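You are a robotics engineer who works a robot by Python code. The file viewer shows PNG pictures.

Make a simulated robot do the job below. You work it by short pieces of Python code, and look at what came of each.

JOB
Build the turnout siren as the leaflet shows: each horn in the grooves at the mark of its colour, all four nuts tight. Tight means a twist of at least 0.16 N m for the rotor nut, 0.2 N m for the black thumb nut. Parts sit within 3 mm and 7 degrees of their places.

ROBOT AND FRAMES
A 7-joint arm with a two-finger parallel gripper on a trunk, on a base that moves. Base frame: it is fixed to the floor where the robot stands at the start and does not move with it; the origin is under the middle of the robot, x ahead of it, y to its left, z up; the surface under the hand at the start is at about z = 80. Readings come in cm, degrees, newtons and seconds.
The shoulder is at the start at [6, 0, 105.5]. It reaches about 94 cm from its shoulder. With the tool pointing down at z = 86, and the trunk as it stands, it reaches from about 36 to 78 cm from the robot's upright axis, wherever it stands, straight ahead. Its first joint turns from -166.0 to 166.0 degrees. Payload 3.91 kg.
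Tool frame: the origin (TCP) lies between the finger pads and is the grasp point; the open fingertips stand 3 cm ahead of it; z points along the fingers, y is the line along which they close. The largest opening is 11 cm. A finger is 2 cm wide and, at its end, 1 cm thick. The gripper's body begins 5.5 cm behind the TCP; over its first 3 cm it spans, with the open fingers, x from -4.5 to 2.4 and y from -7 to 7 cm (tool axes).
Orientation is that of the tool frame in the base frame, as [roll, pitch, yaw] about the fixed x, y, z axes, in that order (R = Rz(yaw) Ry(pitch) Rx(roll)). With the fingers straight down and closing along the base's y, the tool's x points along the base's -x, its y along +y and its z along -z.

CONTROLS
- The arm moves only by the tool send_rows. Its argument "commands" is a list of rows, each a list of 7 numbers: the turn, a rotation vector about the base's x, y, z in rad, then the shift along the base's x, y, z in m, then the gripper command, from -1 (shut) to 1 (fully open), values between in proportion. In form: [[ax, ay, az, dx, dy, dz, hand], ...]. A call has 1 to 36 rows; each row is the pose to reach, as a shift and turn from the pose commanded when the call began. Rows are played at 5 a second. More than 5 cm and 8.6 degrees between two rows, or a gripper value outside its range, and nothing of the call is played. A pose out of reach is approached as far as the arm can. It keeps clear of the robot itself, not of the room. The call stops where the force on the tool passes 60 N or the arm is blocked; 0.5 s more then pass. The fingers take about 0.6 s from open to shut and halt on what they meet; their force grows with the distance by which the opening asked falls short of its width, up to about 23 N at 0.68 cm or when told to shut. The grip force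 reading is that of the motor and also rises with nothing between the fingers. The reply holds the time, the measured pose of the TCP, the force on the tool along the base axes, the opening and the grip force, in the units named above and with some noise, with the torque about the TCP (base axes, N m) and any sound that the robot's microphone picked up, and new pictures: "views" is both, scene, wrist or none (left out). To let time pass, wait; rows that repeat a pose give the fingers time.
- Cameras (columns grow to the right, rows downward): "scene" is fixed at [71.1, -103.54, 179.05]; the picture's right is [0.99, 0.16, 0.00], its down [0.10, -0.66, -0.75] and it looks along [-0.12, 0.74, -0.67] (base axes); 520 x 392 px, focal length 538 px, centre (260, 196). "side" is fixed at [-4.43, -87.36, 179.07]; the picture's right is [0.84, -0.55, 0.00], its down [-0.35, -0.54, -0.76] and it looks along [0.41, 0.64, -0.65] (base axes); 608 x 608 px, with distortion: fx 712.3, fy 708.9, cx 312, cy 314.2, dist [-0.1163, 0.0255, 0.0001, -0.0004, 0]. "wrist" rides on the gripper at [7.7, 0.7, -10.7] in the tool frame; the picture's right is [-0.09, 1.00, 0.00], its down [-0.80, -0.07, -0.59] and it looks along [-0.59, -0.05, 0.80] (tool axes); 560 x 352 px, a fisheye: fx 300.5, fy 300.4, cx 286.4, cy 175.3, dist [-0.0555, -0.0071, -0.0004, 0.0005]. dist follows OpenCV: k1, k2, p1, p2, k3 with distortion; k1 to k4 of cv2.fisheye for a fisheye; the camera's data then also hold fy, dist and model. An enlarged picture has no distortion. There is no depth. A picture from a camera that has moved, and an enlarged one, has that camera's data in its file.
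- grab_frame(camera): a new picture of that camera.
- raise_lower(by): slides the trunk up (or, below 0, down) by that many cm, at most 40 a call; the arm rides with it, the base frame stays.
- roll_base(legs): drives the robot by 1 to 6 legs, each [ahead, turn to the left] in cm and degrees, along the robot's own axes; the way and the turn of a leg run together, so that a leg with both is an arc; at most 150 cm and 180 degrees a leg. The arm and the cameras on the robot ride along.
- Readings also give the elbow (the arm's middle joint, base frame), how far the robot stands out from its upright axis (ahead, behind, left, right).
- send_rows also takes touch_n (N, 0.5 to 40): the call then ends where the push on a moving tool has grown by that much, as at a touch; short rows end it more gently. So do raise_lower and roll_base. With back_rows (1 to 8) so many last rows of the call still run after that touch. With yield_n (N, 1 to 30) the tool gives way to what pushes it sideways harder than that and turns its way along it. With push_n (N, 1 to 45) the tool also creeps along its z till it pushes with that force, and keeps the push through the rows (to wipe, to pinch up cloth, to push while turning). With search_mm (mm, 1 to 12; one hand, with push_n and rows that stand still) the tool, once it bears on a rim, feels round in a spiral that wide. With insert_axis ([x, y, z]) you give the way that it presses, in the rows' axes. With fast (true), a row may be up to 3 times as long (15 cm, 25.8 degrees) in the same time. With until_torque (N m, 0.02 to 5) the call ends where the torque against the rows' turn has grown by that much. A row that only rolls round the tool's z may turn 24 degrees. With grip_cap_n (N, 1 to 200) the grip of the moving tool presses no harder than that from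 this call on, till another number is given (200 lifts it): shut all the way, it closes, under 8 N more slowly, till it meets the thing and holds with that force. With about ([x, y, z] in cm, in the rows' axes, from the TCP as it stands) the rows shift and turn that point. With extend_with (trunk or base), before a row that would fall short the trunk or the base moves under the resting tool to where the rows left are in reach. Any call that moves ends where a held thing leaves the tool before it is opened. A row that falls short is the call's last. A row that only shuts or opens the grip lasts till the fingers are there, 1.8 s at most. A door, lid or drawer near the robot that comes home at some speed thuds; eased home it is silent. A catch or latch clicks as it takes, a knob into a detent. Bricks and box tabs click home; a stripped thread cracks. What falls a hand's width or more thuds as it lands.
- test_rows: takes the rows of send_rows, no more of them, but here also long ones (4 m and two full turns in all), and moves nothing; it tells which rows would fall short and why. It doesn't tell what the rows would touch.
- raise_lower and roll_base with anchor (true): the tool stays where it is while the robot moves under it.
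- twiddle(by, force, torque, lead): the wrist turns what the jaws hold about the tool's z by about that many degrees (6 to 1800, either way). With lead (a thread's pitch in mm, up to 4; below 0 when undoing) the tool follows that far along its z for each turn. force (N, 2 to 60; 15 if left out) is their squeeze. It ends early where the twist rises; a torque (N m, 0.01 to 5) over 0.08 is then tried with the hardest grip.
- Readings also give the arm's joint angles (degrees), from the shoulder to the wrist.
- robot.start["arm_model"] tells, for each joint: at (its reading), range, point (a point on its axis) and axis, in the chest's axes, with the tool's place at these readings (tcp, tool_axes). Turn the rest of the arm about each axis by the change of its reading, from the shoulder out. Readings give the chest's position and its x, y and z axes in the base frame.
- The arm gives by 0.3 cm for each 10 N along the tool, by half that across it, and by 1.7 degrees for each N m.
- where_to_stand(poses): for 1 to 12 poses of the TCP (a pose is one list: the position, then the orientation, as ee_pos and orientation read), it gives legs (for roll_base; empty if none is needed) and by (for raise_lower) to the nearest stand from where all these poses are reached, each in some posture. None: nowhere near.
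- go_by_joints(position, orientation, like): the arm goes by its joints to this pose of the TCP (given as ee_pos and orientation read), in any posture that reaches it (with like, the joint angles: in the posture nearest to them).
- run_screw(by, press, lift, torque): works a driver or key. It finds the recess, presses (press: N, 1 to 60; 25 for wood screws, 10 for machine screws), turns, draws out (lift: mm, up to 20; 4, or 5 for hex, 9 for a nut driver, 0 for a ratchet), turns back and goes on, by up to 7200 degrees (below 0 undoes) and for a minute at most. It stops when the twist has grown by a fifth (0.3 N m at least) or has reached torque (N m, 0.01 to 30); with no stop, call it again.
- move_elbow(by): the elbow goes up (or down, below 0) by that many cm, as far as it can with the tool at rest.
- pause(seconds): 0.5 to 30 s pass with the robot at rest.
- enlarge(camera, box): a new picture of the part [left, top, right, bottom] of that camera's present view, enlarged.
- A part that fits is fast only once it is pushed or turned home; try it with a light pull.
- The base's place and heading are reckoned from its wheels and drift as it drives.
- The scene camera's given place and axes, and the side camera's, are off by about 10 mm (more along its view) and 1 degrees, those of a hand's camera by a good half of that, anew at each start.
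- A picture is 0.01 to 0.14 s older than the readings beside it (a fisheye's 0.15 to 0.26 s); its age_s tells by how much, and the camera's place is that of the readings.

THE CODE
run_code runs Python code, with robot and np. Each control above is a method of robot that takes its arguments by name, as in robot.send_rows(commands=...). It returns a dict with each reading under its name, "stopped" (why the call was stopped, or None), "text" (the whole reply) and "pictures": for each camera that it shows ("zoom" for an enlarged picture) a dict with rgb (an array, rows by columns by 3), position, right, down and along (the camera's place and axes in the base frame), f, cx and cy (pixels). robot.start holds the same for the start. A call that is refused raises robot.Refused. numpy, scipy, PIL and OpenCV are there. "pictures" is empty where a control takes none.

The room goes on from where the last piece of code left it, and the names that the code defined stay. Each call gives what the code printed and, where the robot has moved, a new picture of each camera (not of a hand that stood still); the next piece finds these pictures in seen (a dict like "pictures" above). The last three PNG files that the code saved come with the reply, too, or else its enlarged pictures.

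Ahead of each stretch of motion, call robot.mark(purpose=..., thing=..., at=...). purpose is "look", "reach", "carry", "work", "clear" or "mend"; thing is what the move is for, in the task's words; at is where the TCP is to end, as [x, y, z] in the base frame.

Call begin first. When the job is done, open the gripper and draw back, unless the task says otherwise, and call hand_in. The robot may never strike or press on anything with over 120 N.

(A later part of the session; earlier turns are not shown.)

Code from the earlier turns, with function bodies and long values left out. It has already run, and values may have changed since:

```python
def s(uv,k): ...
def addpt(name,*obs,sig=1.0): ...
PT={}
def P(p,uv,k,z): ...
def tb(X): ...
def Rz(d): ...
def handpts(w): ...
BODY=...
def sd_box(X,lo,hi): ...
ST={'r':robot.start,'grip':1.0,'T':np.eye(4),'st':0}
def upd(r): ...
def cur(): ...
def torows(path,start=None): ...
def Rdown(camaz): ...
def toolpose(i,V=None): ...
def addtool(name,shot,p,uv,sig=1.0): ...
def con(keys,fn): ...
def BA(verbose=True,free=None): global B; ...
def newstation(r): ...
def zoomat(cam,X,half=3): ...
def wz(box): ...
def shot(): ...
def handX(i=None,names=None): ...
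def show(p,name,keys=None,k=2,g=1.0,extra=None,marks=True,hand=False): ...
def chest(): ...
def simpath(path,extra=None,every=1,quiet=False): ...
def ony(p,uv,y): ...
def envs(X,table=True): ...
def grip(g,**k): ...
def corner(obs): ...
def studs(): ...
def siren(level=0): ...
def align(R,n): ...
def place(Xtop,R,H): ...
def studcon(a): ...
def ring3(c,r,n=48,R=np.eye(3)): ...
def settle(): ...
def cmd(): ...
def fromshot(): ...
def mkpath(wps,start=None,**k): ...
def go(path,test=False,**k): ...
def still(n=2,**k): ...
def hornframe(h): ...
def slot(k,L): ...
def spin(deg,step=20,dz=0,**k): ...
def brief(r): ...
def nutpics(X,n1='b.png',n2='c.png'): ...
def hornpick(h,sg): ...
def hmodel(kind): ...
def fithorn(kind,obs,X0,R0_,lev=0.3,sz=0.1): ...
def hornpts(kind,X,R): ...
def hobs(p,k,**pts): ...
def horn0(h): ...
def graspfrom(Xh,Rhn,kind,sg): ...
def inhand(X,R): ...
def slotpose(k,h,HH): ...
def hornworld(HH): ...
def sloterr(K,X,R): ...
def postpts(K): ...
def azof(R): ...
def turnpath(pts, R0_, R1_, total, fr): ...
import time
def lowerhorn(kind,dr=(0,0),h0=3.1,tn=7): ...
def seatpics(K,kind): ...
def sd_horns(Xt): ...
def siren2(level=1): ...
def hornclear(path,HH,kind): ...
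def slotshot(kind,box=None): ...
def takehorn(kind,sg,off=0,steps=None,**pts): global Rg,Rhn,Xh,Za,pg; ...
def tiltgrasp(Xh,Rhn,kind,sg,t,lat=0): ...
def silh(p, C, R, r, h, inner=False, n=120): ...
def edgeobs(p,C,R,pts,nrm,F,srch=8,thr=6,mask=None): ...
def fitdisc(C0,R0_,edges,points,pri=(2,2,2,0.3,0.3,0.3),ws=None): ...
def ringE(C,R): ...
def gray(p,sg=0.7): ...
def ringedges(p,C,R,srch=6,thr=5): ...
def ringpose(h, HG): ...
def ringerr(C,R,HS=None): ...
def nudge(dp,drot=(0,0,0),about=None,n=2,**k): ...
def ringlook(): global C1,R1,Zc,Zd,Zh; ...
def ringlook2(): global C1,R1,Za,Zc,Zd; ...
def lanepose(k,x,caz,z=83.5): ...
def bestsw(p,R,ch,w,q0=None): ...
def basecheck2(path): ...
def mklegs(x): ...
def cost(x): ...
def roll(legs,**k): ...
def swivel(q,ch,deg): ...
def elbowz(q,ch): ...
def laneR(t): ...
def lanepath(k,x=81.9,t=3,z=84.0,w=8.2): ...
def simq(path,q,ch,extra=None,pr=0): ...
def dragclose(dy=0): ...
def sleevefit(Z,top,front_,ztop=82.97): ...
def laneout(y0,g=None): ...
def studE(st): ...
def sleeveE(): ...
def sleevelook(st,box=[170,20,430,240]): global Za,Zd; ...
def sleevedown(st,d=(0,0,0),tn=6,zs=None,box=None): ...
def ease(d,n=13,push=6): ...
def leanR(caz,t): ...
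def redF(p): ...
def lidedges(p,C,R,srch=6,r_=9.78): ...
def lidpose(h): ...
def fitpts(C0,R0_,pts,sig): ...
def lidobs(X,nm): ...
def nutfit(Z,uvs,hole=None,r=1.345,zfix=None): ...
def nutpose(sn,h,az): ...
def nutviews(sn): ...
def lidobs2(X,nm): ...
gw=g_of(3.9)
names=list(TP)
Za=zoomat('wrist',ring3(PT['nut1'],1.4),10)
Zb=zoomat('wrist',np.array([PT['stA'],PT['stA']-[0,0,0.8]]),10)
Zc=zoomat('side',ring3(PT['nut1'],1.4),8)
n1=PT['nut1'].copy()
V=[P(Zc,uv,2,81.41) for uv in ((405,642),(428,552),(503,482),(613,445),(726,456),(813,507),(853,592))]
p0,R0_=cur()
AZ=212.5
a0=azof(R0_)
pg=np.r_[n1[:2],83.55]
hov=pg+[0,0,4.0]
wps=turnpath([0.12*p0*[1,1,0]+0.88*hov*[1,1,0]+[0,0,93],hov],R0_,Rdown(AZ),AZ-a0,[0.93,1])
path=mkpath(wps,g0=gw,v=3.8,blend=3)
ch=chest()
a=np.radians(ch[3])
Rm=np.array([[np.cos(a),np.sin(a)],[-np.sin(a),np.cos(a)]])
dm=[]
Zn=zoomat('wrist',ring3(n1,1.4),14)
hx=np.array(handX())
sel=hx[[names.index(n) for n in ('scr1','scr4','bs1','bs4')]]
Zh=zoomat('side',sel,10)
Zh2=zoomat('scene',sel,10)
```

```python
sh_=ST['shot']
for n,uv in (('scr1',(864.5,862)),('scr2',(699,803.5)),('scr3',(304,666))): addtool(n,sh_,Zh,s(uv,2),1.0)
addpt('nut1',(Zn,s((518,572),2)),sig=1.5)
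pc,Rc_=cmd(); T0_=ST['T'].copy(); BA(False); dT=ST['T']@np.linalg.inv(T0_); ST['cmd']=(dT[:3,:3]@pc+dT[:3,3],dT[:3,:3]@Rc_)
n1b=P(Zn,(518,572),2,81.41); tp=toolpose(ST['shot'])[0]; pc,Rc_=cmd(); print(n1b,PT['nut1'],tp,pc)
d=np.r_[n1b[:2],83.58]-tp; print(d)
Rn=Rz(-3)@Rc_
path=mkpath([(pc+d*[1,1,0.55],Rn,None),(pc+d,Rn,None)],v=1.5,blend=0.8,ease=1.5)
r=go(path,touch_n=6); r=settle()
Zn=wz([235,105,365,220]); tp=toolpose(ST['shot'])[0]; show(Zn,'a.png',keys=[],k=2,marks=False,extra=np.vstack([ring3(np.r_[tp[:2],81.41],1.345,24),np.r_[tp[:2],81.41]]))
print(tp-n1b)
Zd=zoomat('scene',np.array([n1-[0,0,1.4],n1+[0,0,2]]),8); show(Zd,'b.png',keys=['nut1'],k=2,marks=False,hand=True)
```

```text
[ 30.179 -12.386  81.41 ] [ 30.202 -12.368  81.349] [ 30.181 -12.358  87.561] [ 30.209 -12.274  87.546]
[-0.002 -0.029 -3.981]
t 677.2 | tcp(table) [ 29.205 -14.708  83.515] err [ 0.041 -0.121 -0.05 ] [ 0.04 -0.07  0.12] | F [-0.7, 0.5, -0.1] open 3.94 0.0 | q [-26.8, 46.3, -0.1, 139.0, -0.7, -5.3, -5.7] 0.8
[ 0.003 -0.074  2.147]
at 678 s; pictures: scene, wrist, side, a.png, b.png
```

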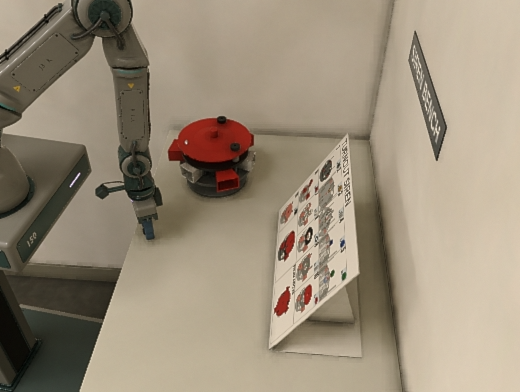

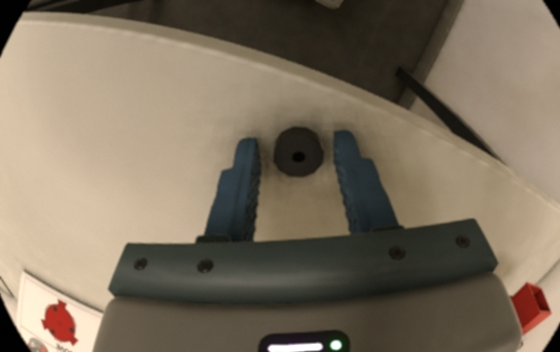

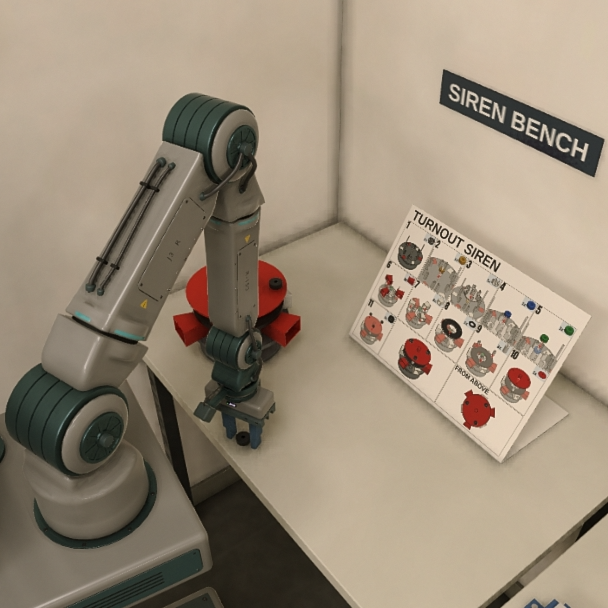

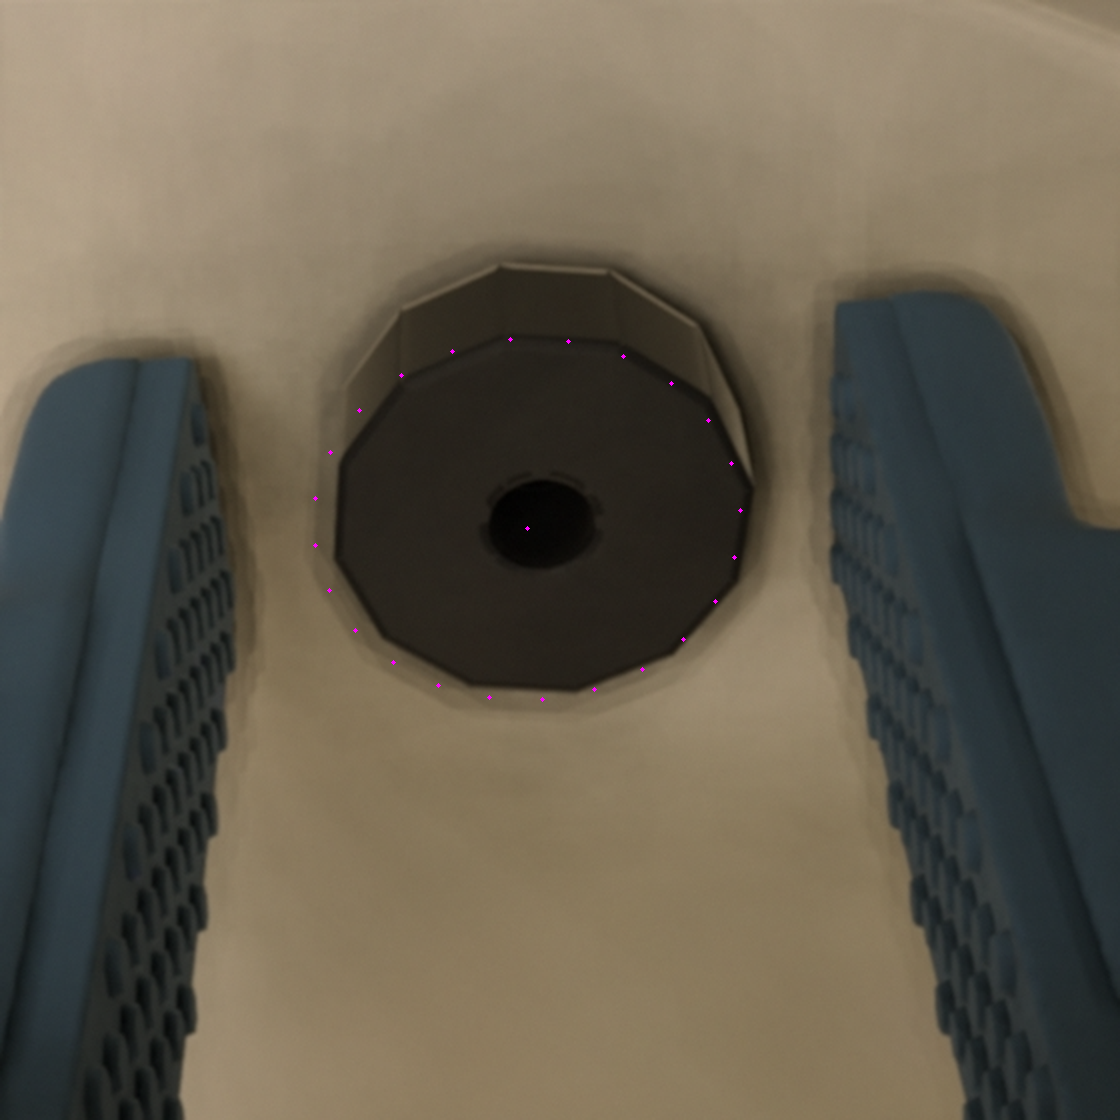

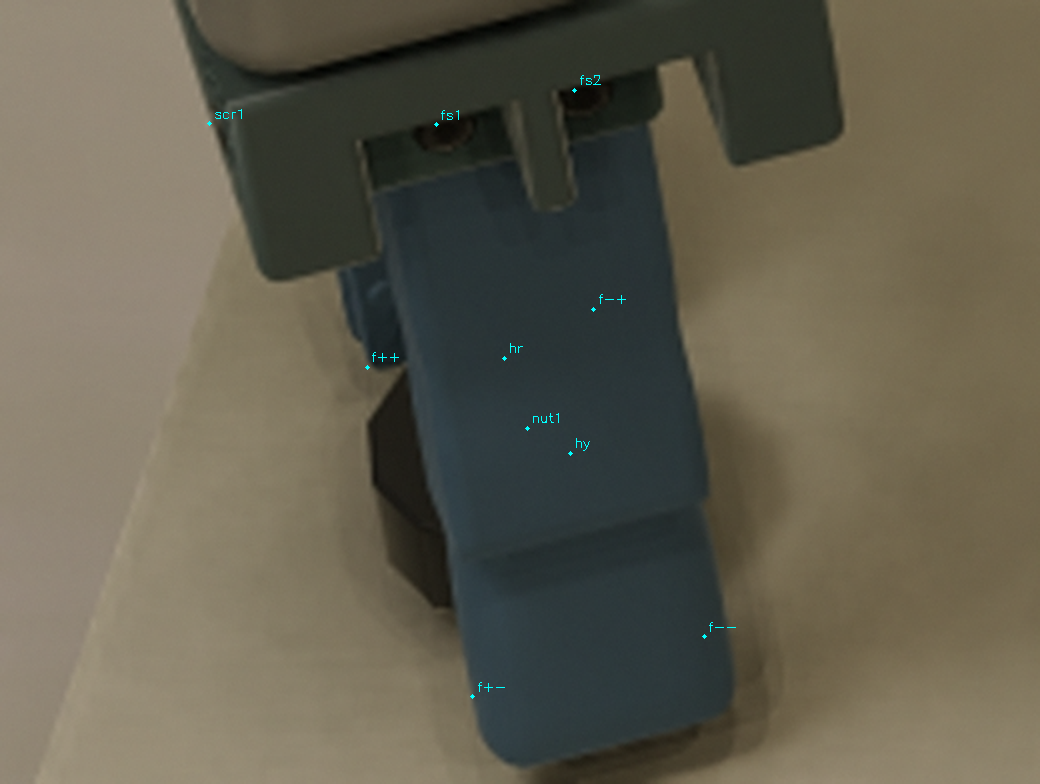

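```python
r=grip(-1); time.sleep(0.4); shot()
Zn=wz([235,105,365,220]); tp=toolpose(ST['shot'])[0]; show(Zn,'a.png',keys=[],k=2,marks=False,extra=np.vstack([ring3(np.r_[tp[:2],81.41],1.345,24),np.r_[tp[:2],81.41]]))
print(tp)
HNUT=(np.array([0.03,0.008,2.16]),np.eye(3))
p0,R0_=cmd(); az=300; ph,Rh_=nutpose('stA',0.75,az); a0=azof(R0_)%360
wps=turnpath([p0+[0.3,0.8,7],ph+[-1.8,-5.5,1.5],ph+[0,0,1.4],ph],R0_,Rh_,az-a0,[0.12,0.8,1,1])
path=mkpath(wps,v=4.0,blend=2.5); print(len(path))
print(simq(path,np.array(ST['r']['joint angles']),chest(),lidobs2,pr=1))
```

```text
t 678.2 None open 2.44 23.0 F [0.2, 0.0, 0.1] [ 29.195 -14.707  83.505] []
[ 30.182 -12.446  83.536]
16
0 [ 29.2 -14.5  84.3] [-27.  45.  -0. 139.  -1.  -4.  -6.] [('upper-dome', 9.0), ('elbow-dome', 9.0), ('fore-dome', 9.0)]
1 [ 29.3 -14.3  86.5] [-27.  41.  -0. 140.  -3.  -1.  -8.] [('upper-dome', 9.0), ('elbow-dome', 9.0), ('fore-dome', 9.0)]
2 [ 29.5 -13.8  90. ] [-27.  34.   1. 141.  -5.   5. -10.] [('upper-dome', 9.0), ('elbow-dome', 9.0), ('fore-dome', 9.0)]
3 [ 30.  -12.4  91.6] [-28.  32.   2. 140.  -7.   9. -13.] [('upper-dome', 9.0), ('elbow-dome', 9.0), ('fore-dome', 9.0)]
4 [ 30.6 -10.8  92.7] [-29.  30.   4. 138. -10.  12. -16.] [('upper-dome', 9.0), ('elbow-dome', 9.0), ('fore-dome', 9.0)]
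5 [31.1 -9.2 93.9] [-29.  29.   6. 136. -12.  16. -19.] [('upper-dome', 9.0), ('elbow-dome', 9.0), ('fore-dome', 9.0)]
6 [31.7 -7.7 95. ] [-28.  28.   9. 134. -13.  19. -23.] [('fing-horn4', 8.43), ('fing-lid', 8.79), ('upper-dome', 9.0)]
7 [32.3 -6.1 96.2] [-27.  28.  12. 131. -15.  22. -27.] [('fing-lid', 7.15), ('fing-horn4', 7.29), ('upper-dome', 9.0)]
8 [32.8 -4.5 97.3] [-27.  27.  15. 129. -16.  25. -31.] [('fing-lid', 5.51), ('fing-horn4', 6.62), ('upper-dome', 9.0)]
9 [33.4 -2.9 98.5] [-26.  27.  17. 126. -17.  29. -36.] [('fing-lid', 4.2), ('fing-horn4', 6.55), ('fing-stA', 7.36)]
10 [33.9 -1.3 99.7] [-25.  27.  20. 124. -17.  32. -41.] [('fing-lid', 3.61), ('fing-stA', 5.86), ('fing-horn4', 7.07)]
11 [ 34.5   0.4 100.6] [-25.  28.  23. 121. -18.  35. -46.] [('fing-lid', 3.74), ('fing-stA', 4.61), ('fing-horn4', 7.82)]
12 [ 35.4   2.4 100.6] [-26.  30.  24. 117. -20.  37. -51.] [('fing-stA', 3.12), ('fing-lid', 3.67), ('fing-knob', 7.53)]
13 [ 36.2   4.5 100.5] [-26.  33.  26. 113. -22.  39. -55.] [('fing-stA', 2.71), ('fing-lid', 3.61), ('fing-knob', 6.0)]
14 [36.6  5.3 99.7] [-27.  34.  26. 112. -23.  39. -56.] [('fing-stA', 1.91), ('fing-lid', 2.81), ('fing-knob', 5.21)]
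15 [36.6  5.4 99.1] [-27.  35.  25. 112. -23.  38. -56.] [('fing-stA', 1.31), ('fing-lid', 2.21), ('fing-knob', 5.08)]
(array([-27.231,  35.02 ,  25.438, 111.695, -23.416,  38.348, -56.265]), [('fing-stA', 1.31), ('fing-lid', 2.21), ('fing-knob', 5.08), ('body-knob', 6.39)])
at 678 s; pictures: scene, wrist, side, a.png
```

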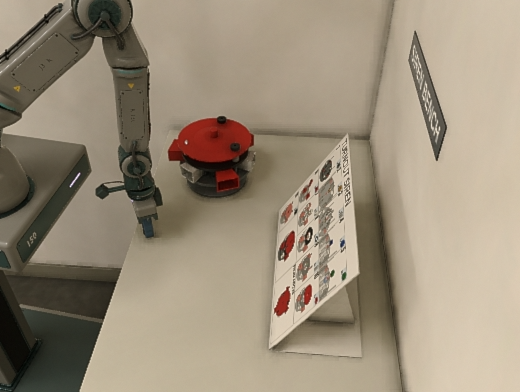

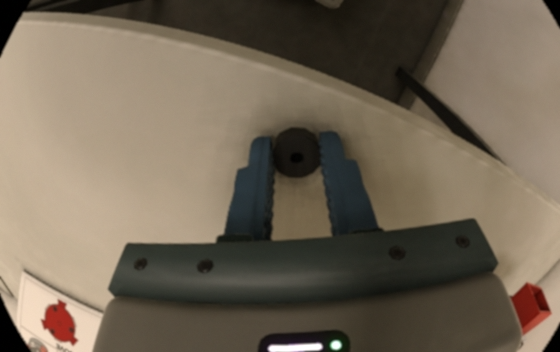

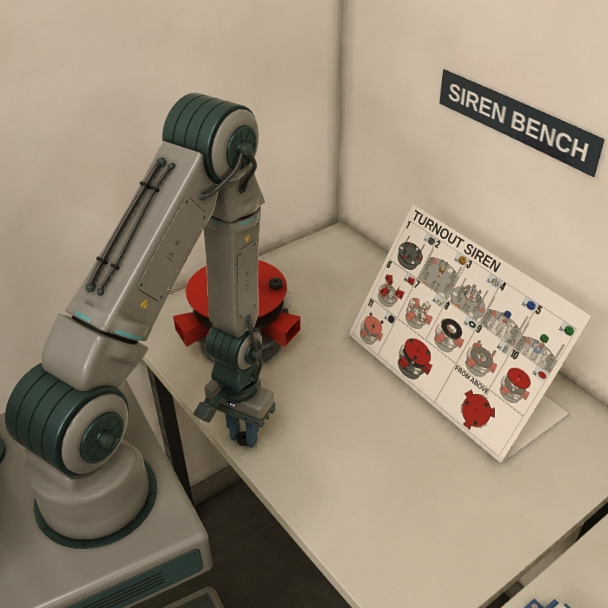

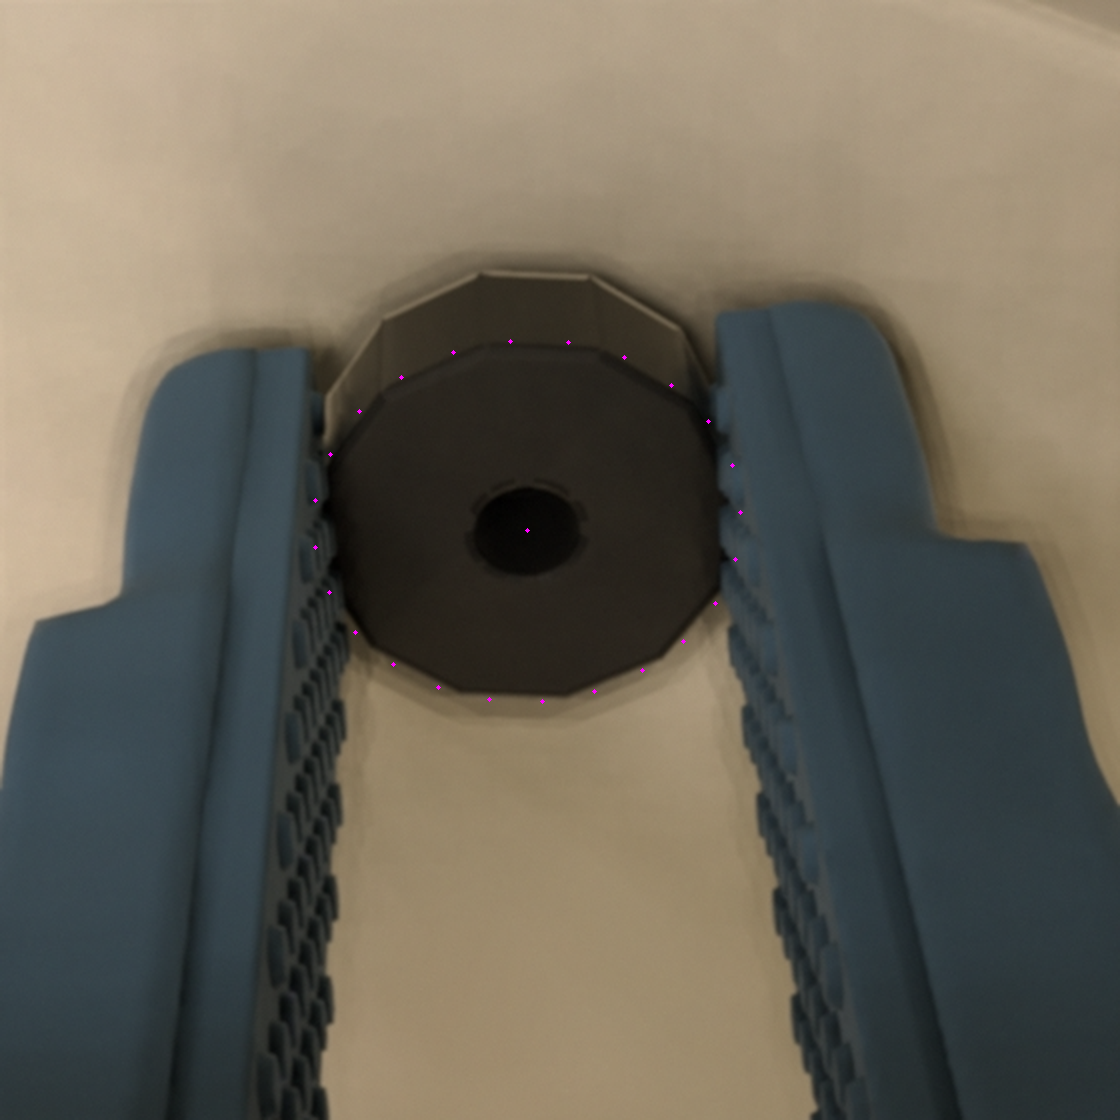

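```python
hn=P(Zn,(526.5,531),2,81.39); HNUT=(inhand(hn,Rz(0))[0],np.eye(3))
ph,Rh_=nutpose('stA',0.75,az)
wps=turnpath([p0+[0.3,0.8,7],ph+[-1.8,-5.5,1.5],ph+[0,0,1.4],ph],R0_,Rh_,az-a0,[0.12,0.8,1,1])
path=mkpath(wps,v=4.0,blend=2.5)
robot.mark(purpose='carry',thing='black thumb nut',at=[float(v) for v in nutpose('stA',-0.4,az)[0]])
r=go(path); r=settle()
Zw,Zs,Zd=nutviews('stA')
```

```text
in hand [-0.02   0.001  2.146] [-179.97   -0.1  -150.24]
t 681.8 | tcp(table) [36.652  5.214 99.162] err [ 0.047 -0.084  0.065] [ 0.32 -0.14 -0.12] | F [-0.4, 0.3, -0.5] open 2.44 22.3 | q [-26.9, 34.9, 25.7, 112.1, -23.7, 37.8, -56.0] 0.8
nut bottom - tip [ 0.022 -0.096  0.809]
at 682 s; pictures: scene, wrist, side, a.png, b.png, c.png
```

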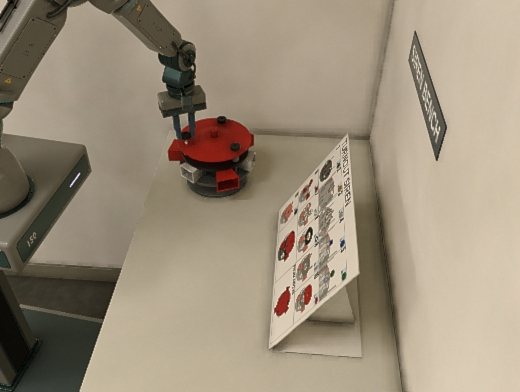

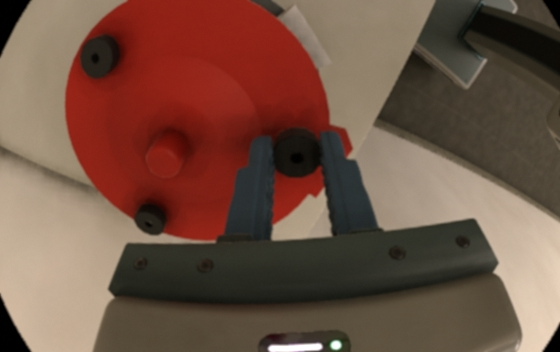

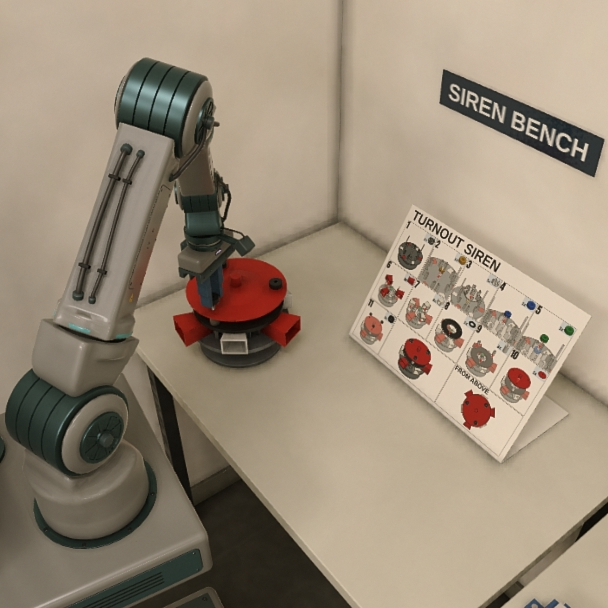

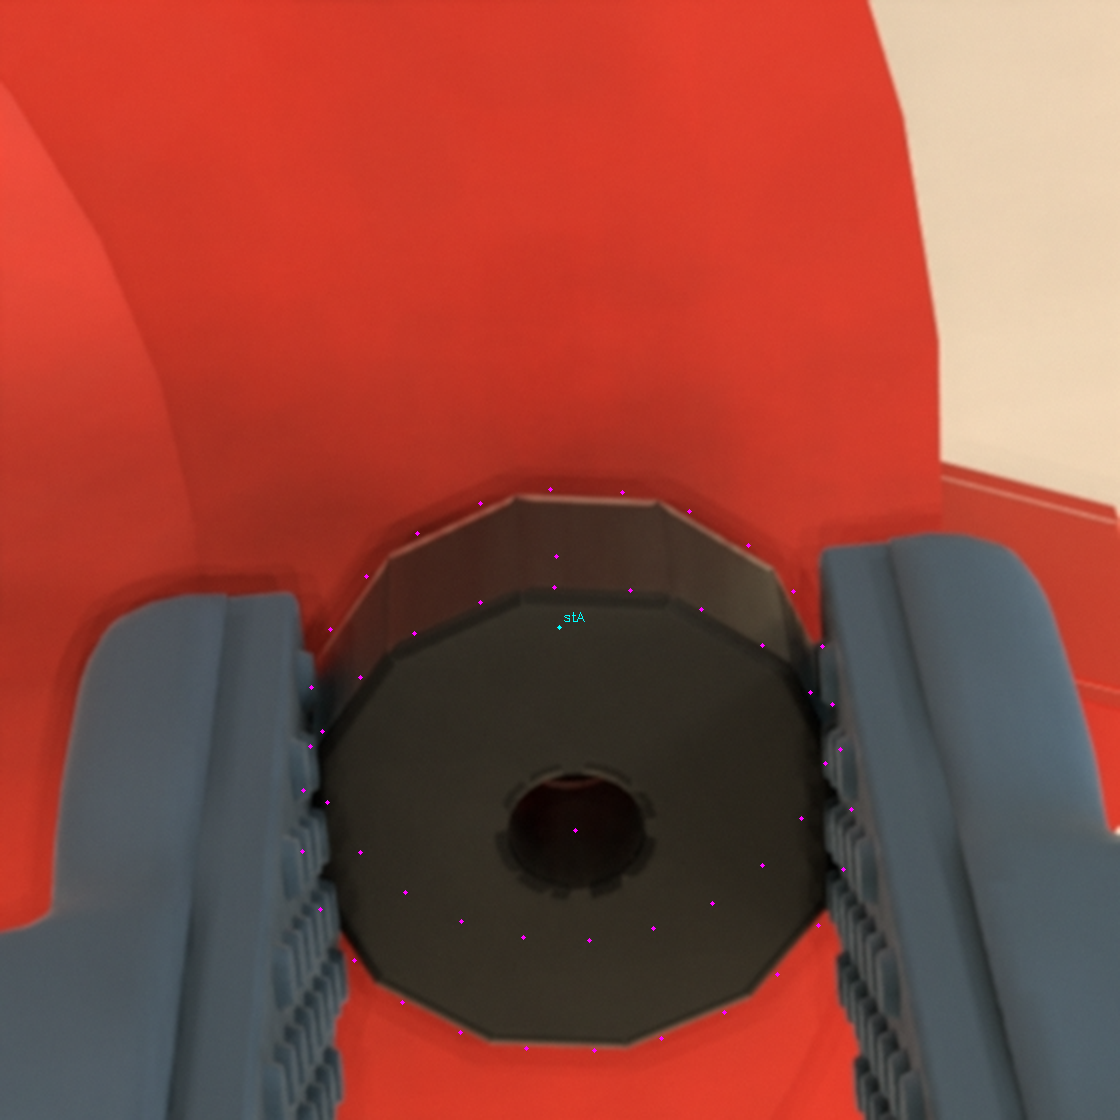

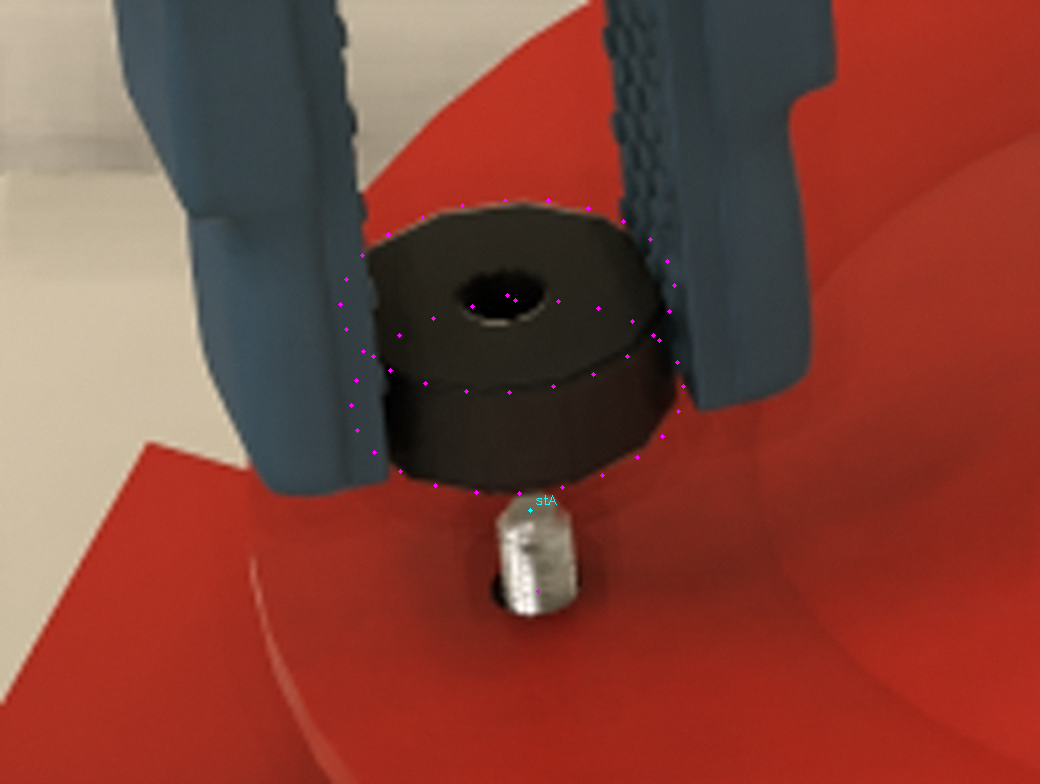

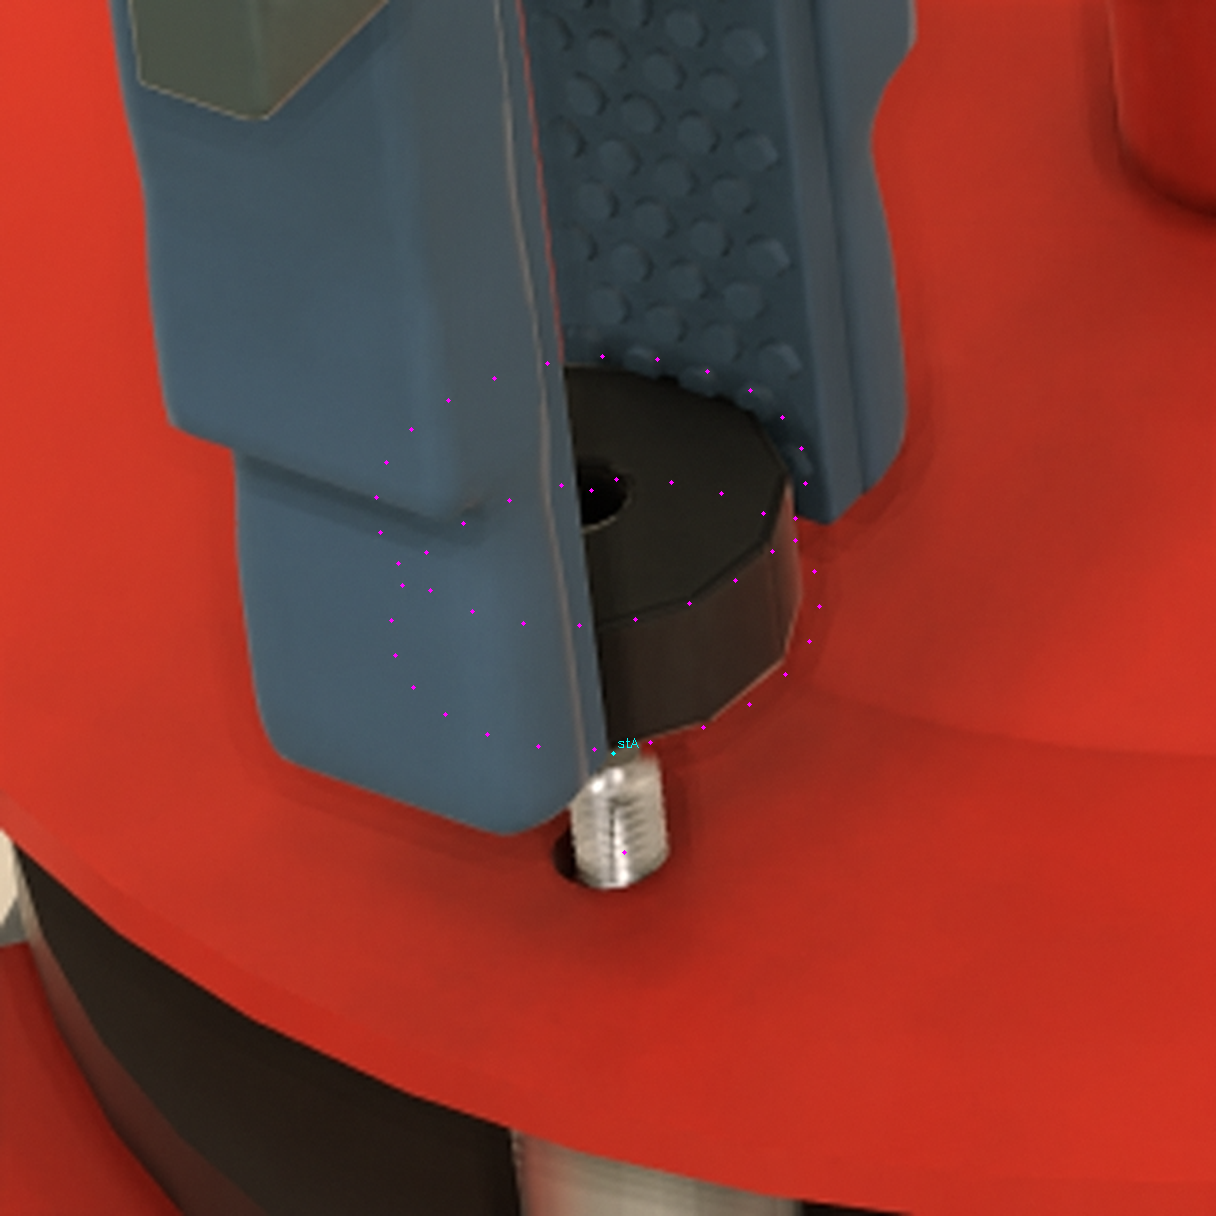

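```python
p,Rr=cmd(); d=np.array([0.04,0.09,0])
path=[(p+d*f+[0,0,-z],Rr,-1) for f,z in ((0.8,0.18),(1,0.45),(1,0.7),(1,0.9),(1,1.08),(1,1.23),(1,1.38),(1,1.53))]
r=go(path,touch_n=3); time.sleep(0.4); shot()
Zw,Zs,Zd=nutviews('stA')
```

```text
t 684.3 | tcp(table) [36.594  5.258 97.862] err [-0.054 -0.135  0.295] [ 0.37 -0.23 -0.12] | F [0.4, -1.3, 0.1] open 2.44 22.9 | q [-27.5, 36.2, 24.9, 112.0, -24.5, 36.5, -55.3] 0.8
   ["stopped in row 7: the force on the tool changed by as much as was asked; the commanded pose now lies on the row's line, as far along as the tool got"]
nut bottom - tip [ 0.002  0.034 -0.466]
at 684 s; pictures: scene, wrist, side, a.png, b.png, c.png
```

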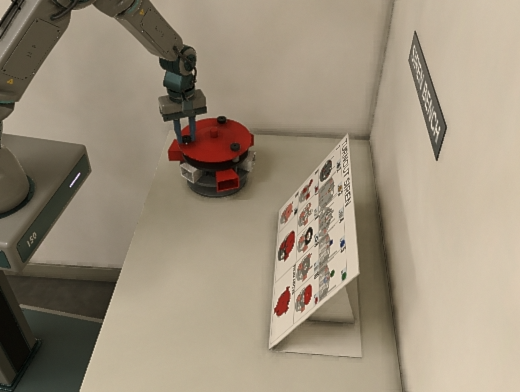

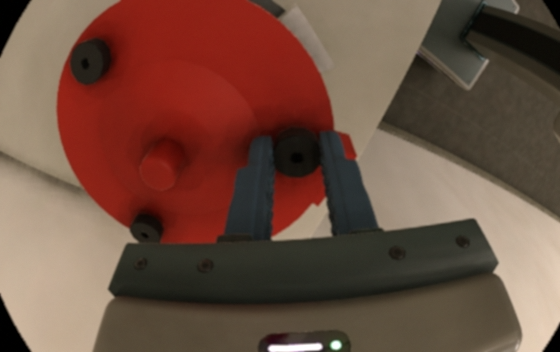

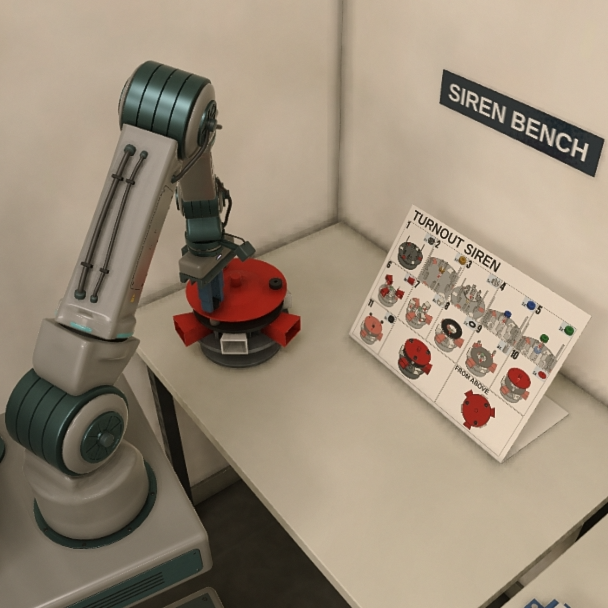

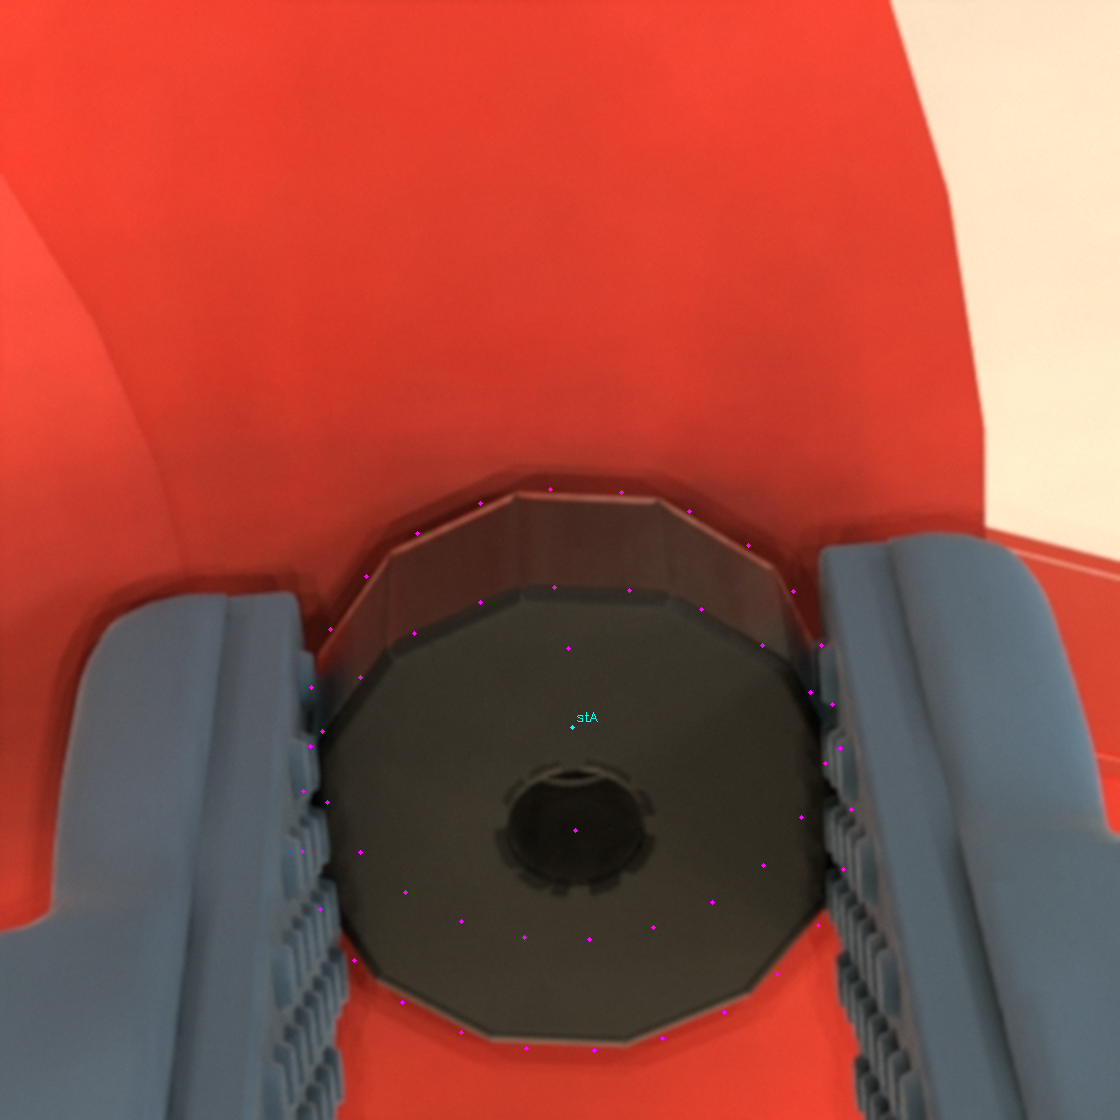

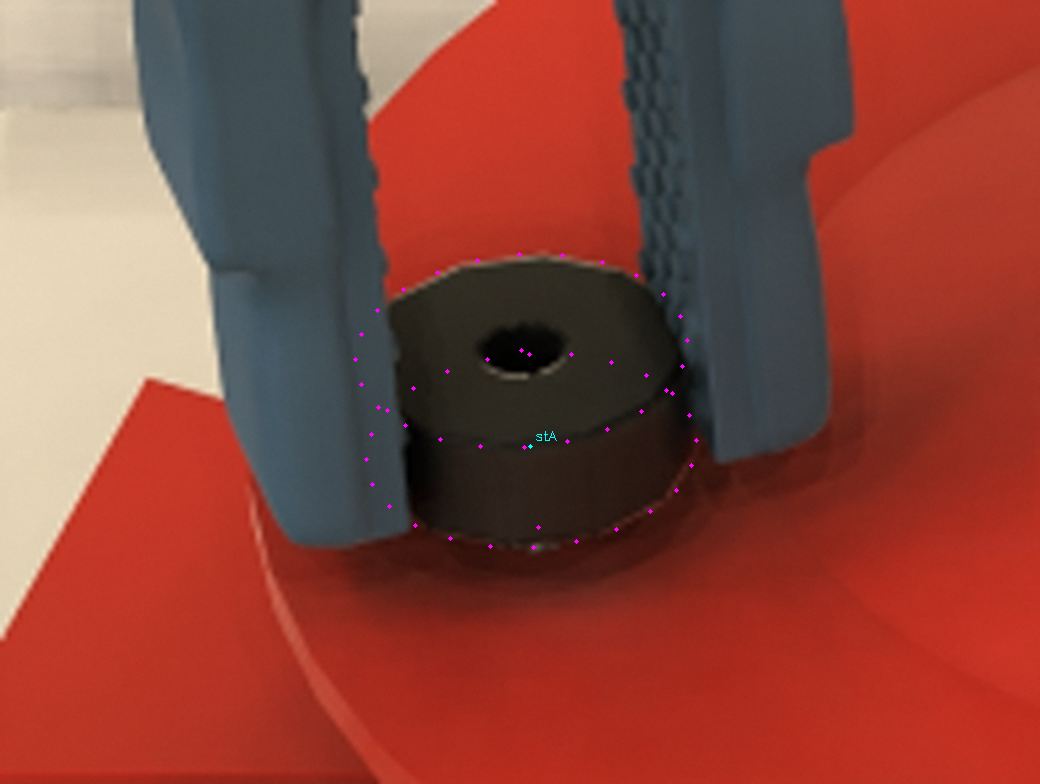

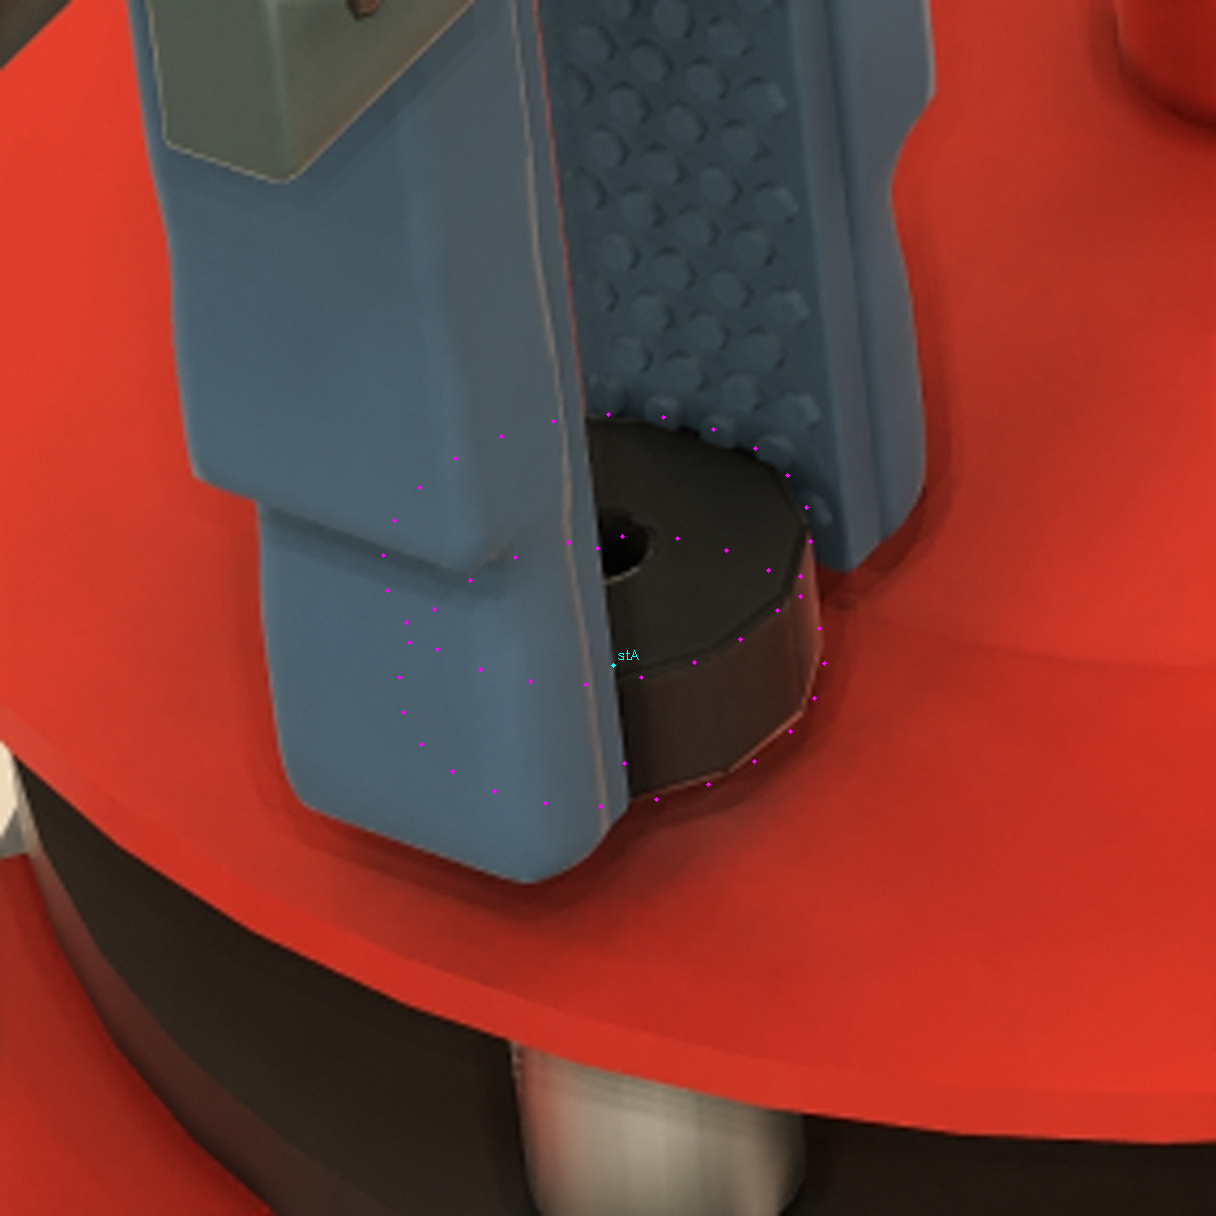

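```python
print([l for l in ST['r']['text'].split('\n') if 'allow' in l])
robot.mark(purpose='work',thing='black thumb nut',at=[float(v) for v in nutpose('stA',-0.84,az)[0]])
r=spin(220,push_n=4,until_torque=0.12)
if r['stopped'] is None and abs(r['opening']-2.46)<0.1:
    r=upd(robot.twiddle(by=1800,force=23,torque=0.3,lead=1.0)); ST['cmd']=None; brief(r); print(r['stopped'])
time.sleep(0.4); shot()
Zw,Zs,Zd=nutviews('stA')
```

```text
["joints allow a turn about the tool's z of: [300.0, -150.0]"]
['time: 687.0', 'orientation: [179.1, -0.5, 78.8]', 'wrist_force: [-0.2, 0.5, 2.9]', 'wrist_torque: [-0.08, 0.04, 0.05]', 'opening: 2.44', 'finger_force: 23.3', 'joint angles: [-71.2, 37.5, -30.1, 112.3, 29.7, 37.2, 119.0]', "joints allow a turn about the tool's z of: [80.0, -360.0]"]
['time: 748.7', 'orientation: [179.4, -0.7, 18.3]', 'wrist_force: [0.4, -1.0, 0.2]', 'mean force: [-0.17, -0.16, -0.02]', 'wrist_torque: [0.01, 0.0, 0.01]', 'opening: 3.82', 'finger_force: 0.1', 'joint angles: [-79.6, 41.9, -41.4, 112.1, 40.7, 41.2, 170.9]', 'fingers rolled: 1140.0', 'strokes: 7']
None
nut bottom - tip [ 0.019 -0.004 -0.864]
at 749 s; pictures: scene, wrist, side, a.png, b.png, c.png
```

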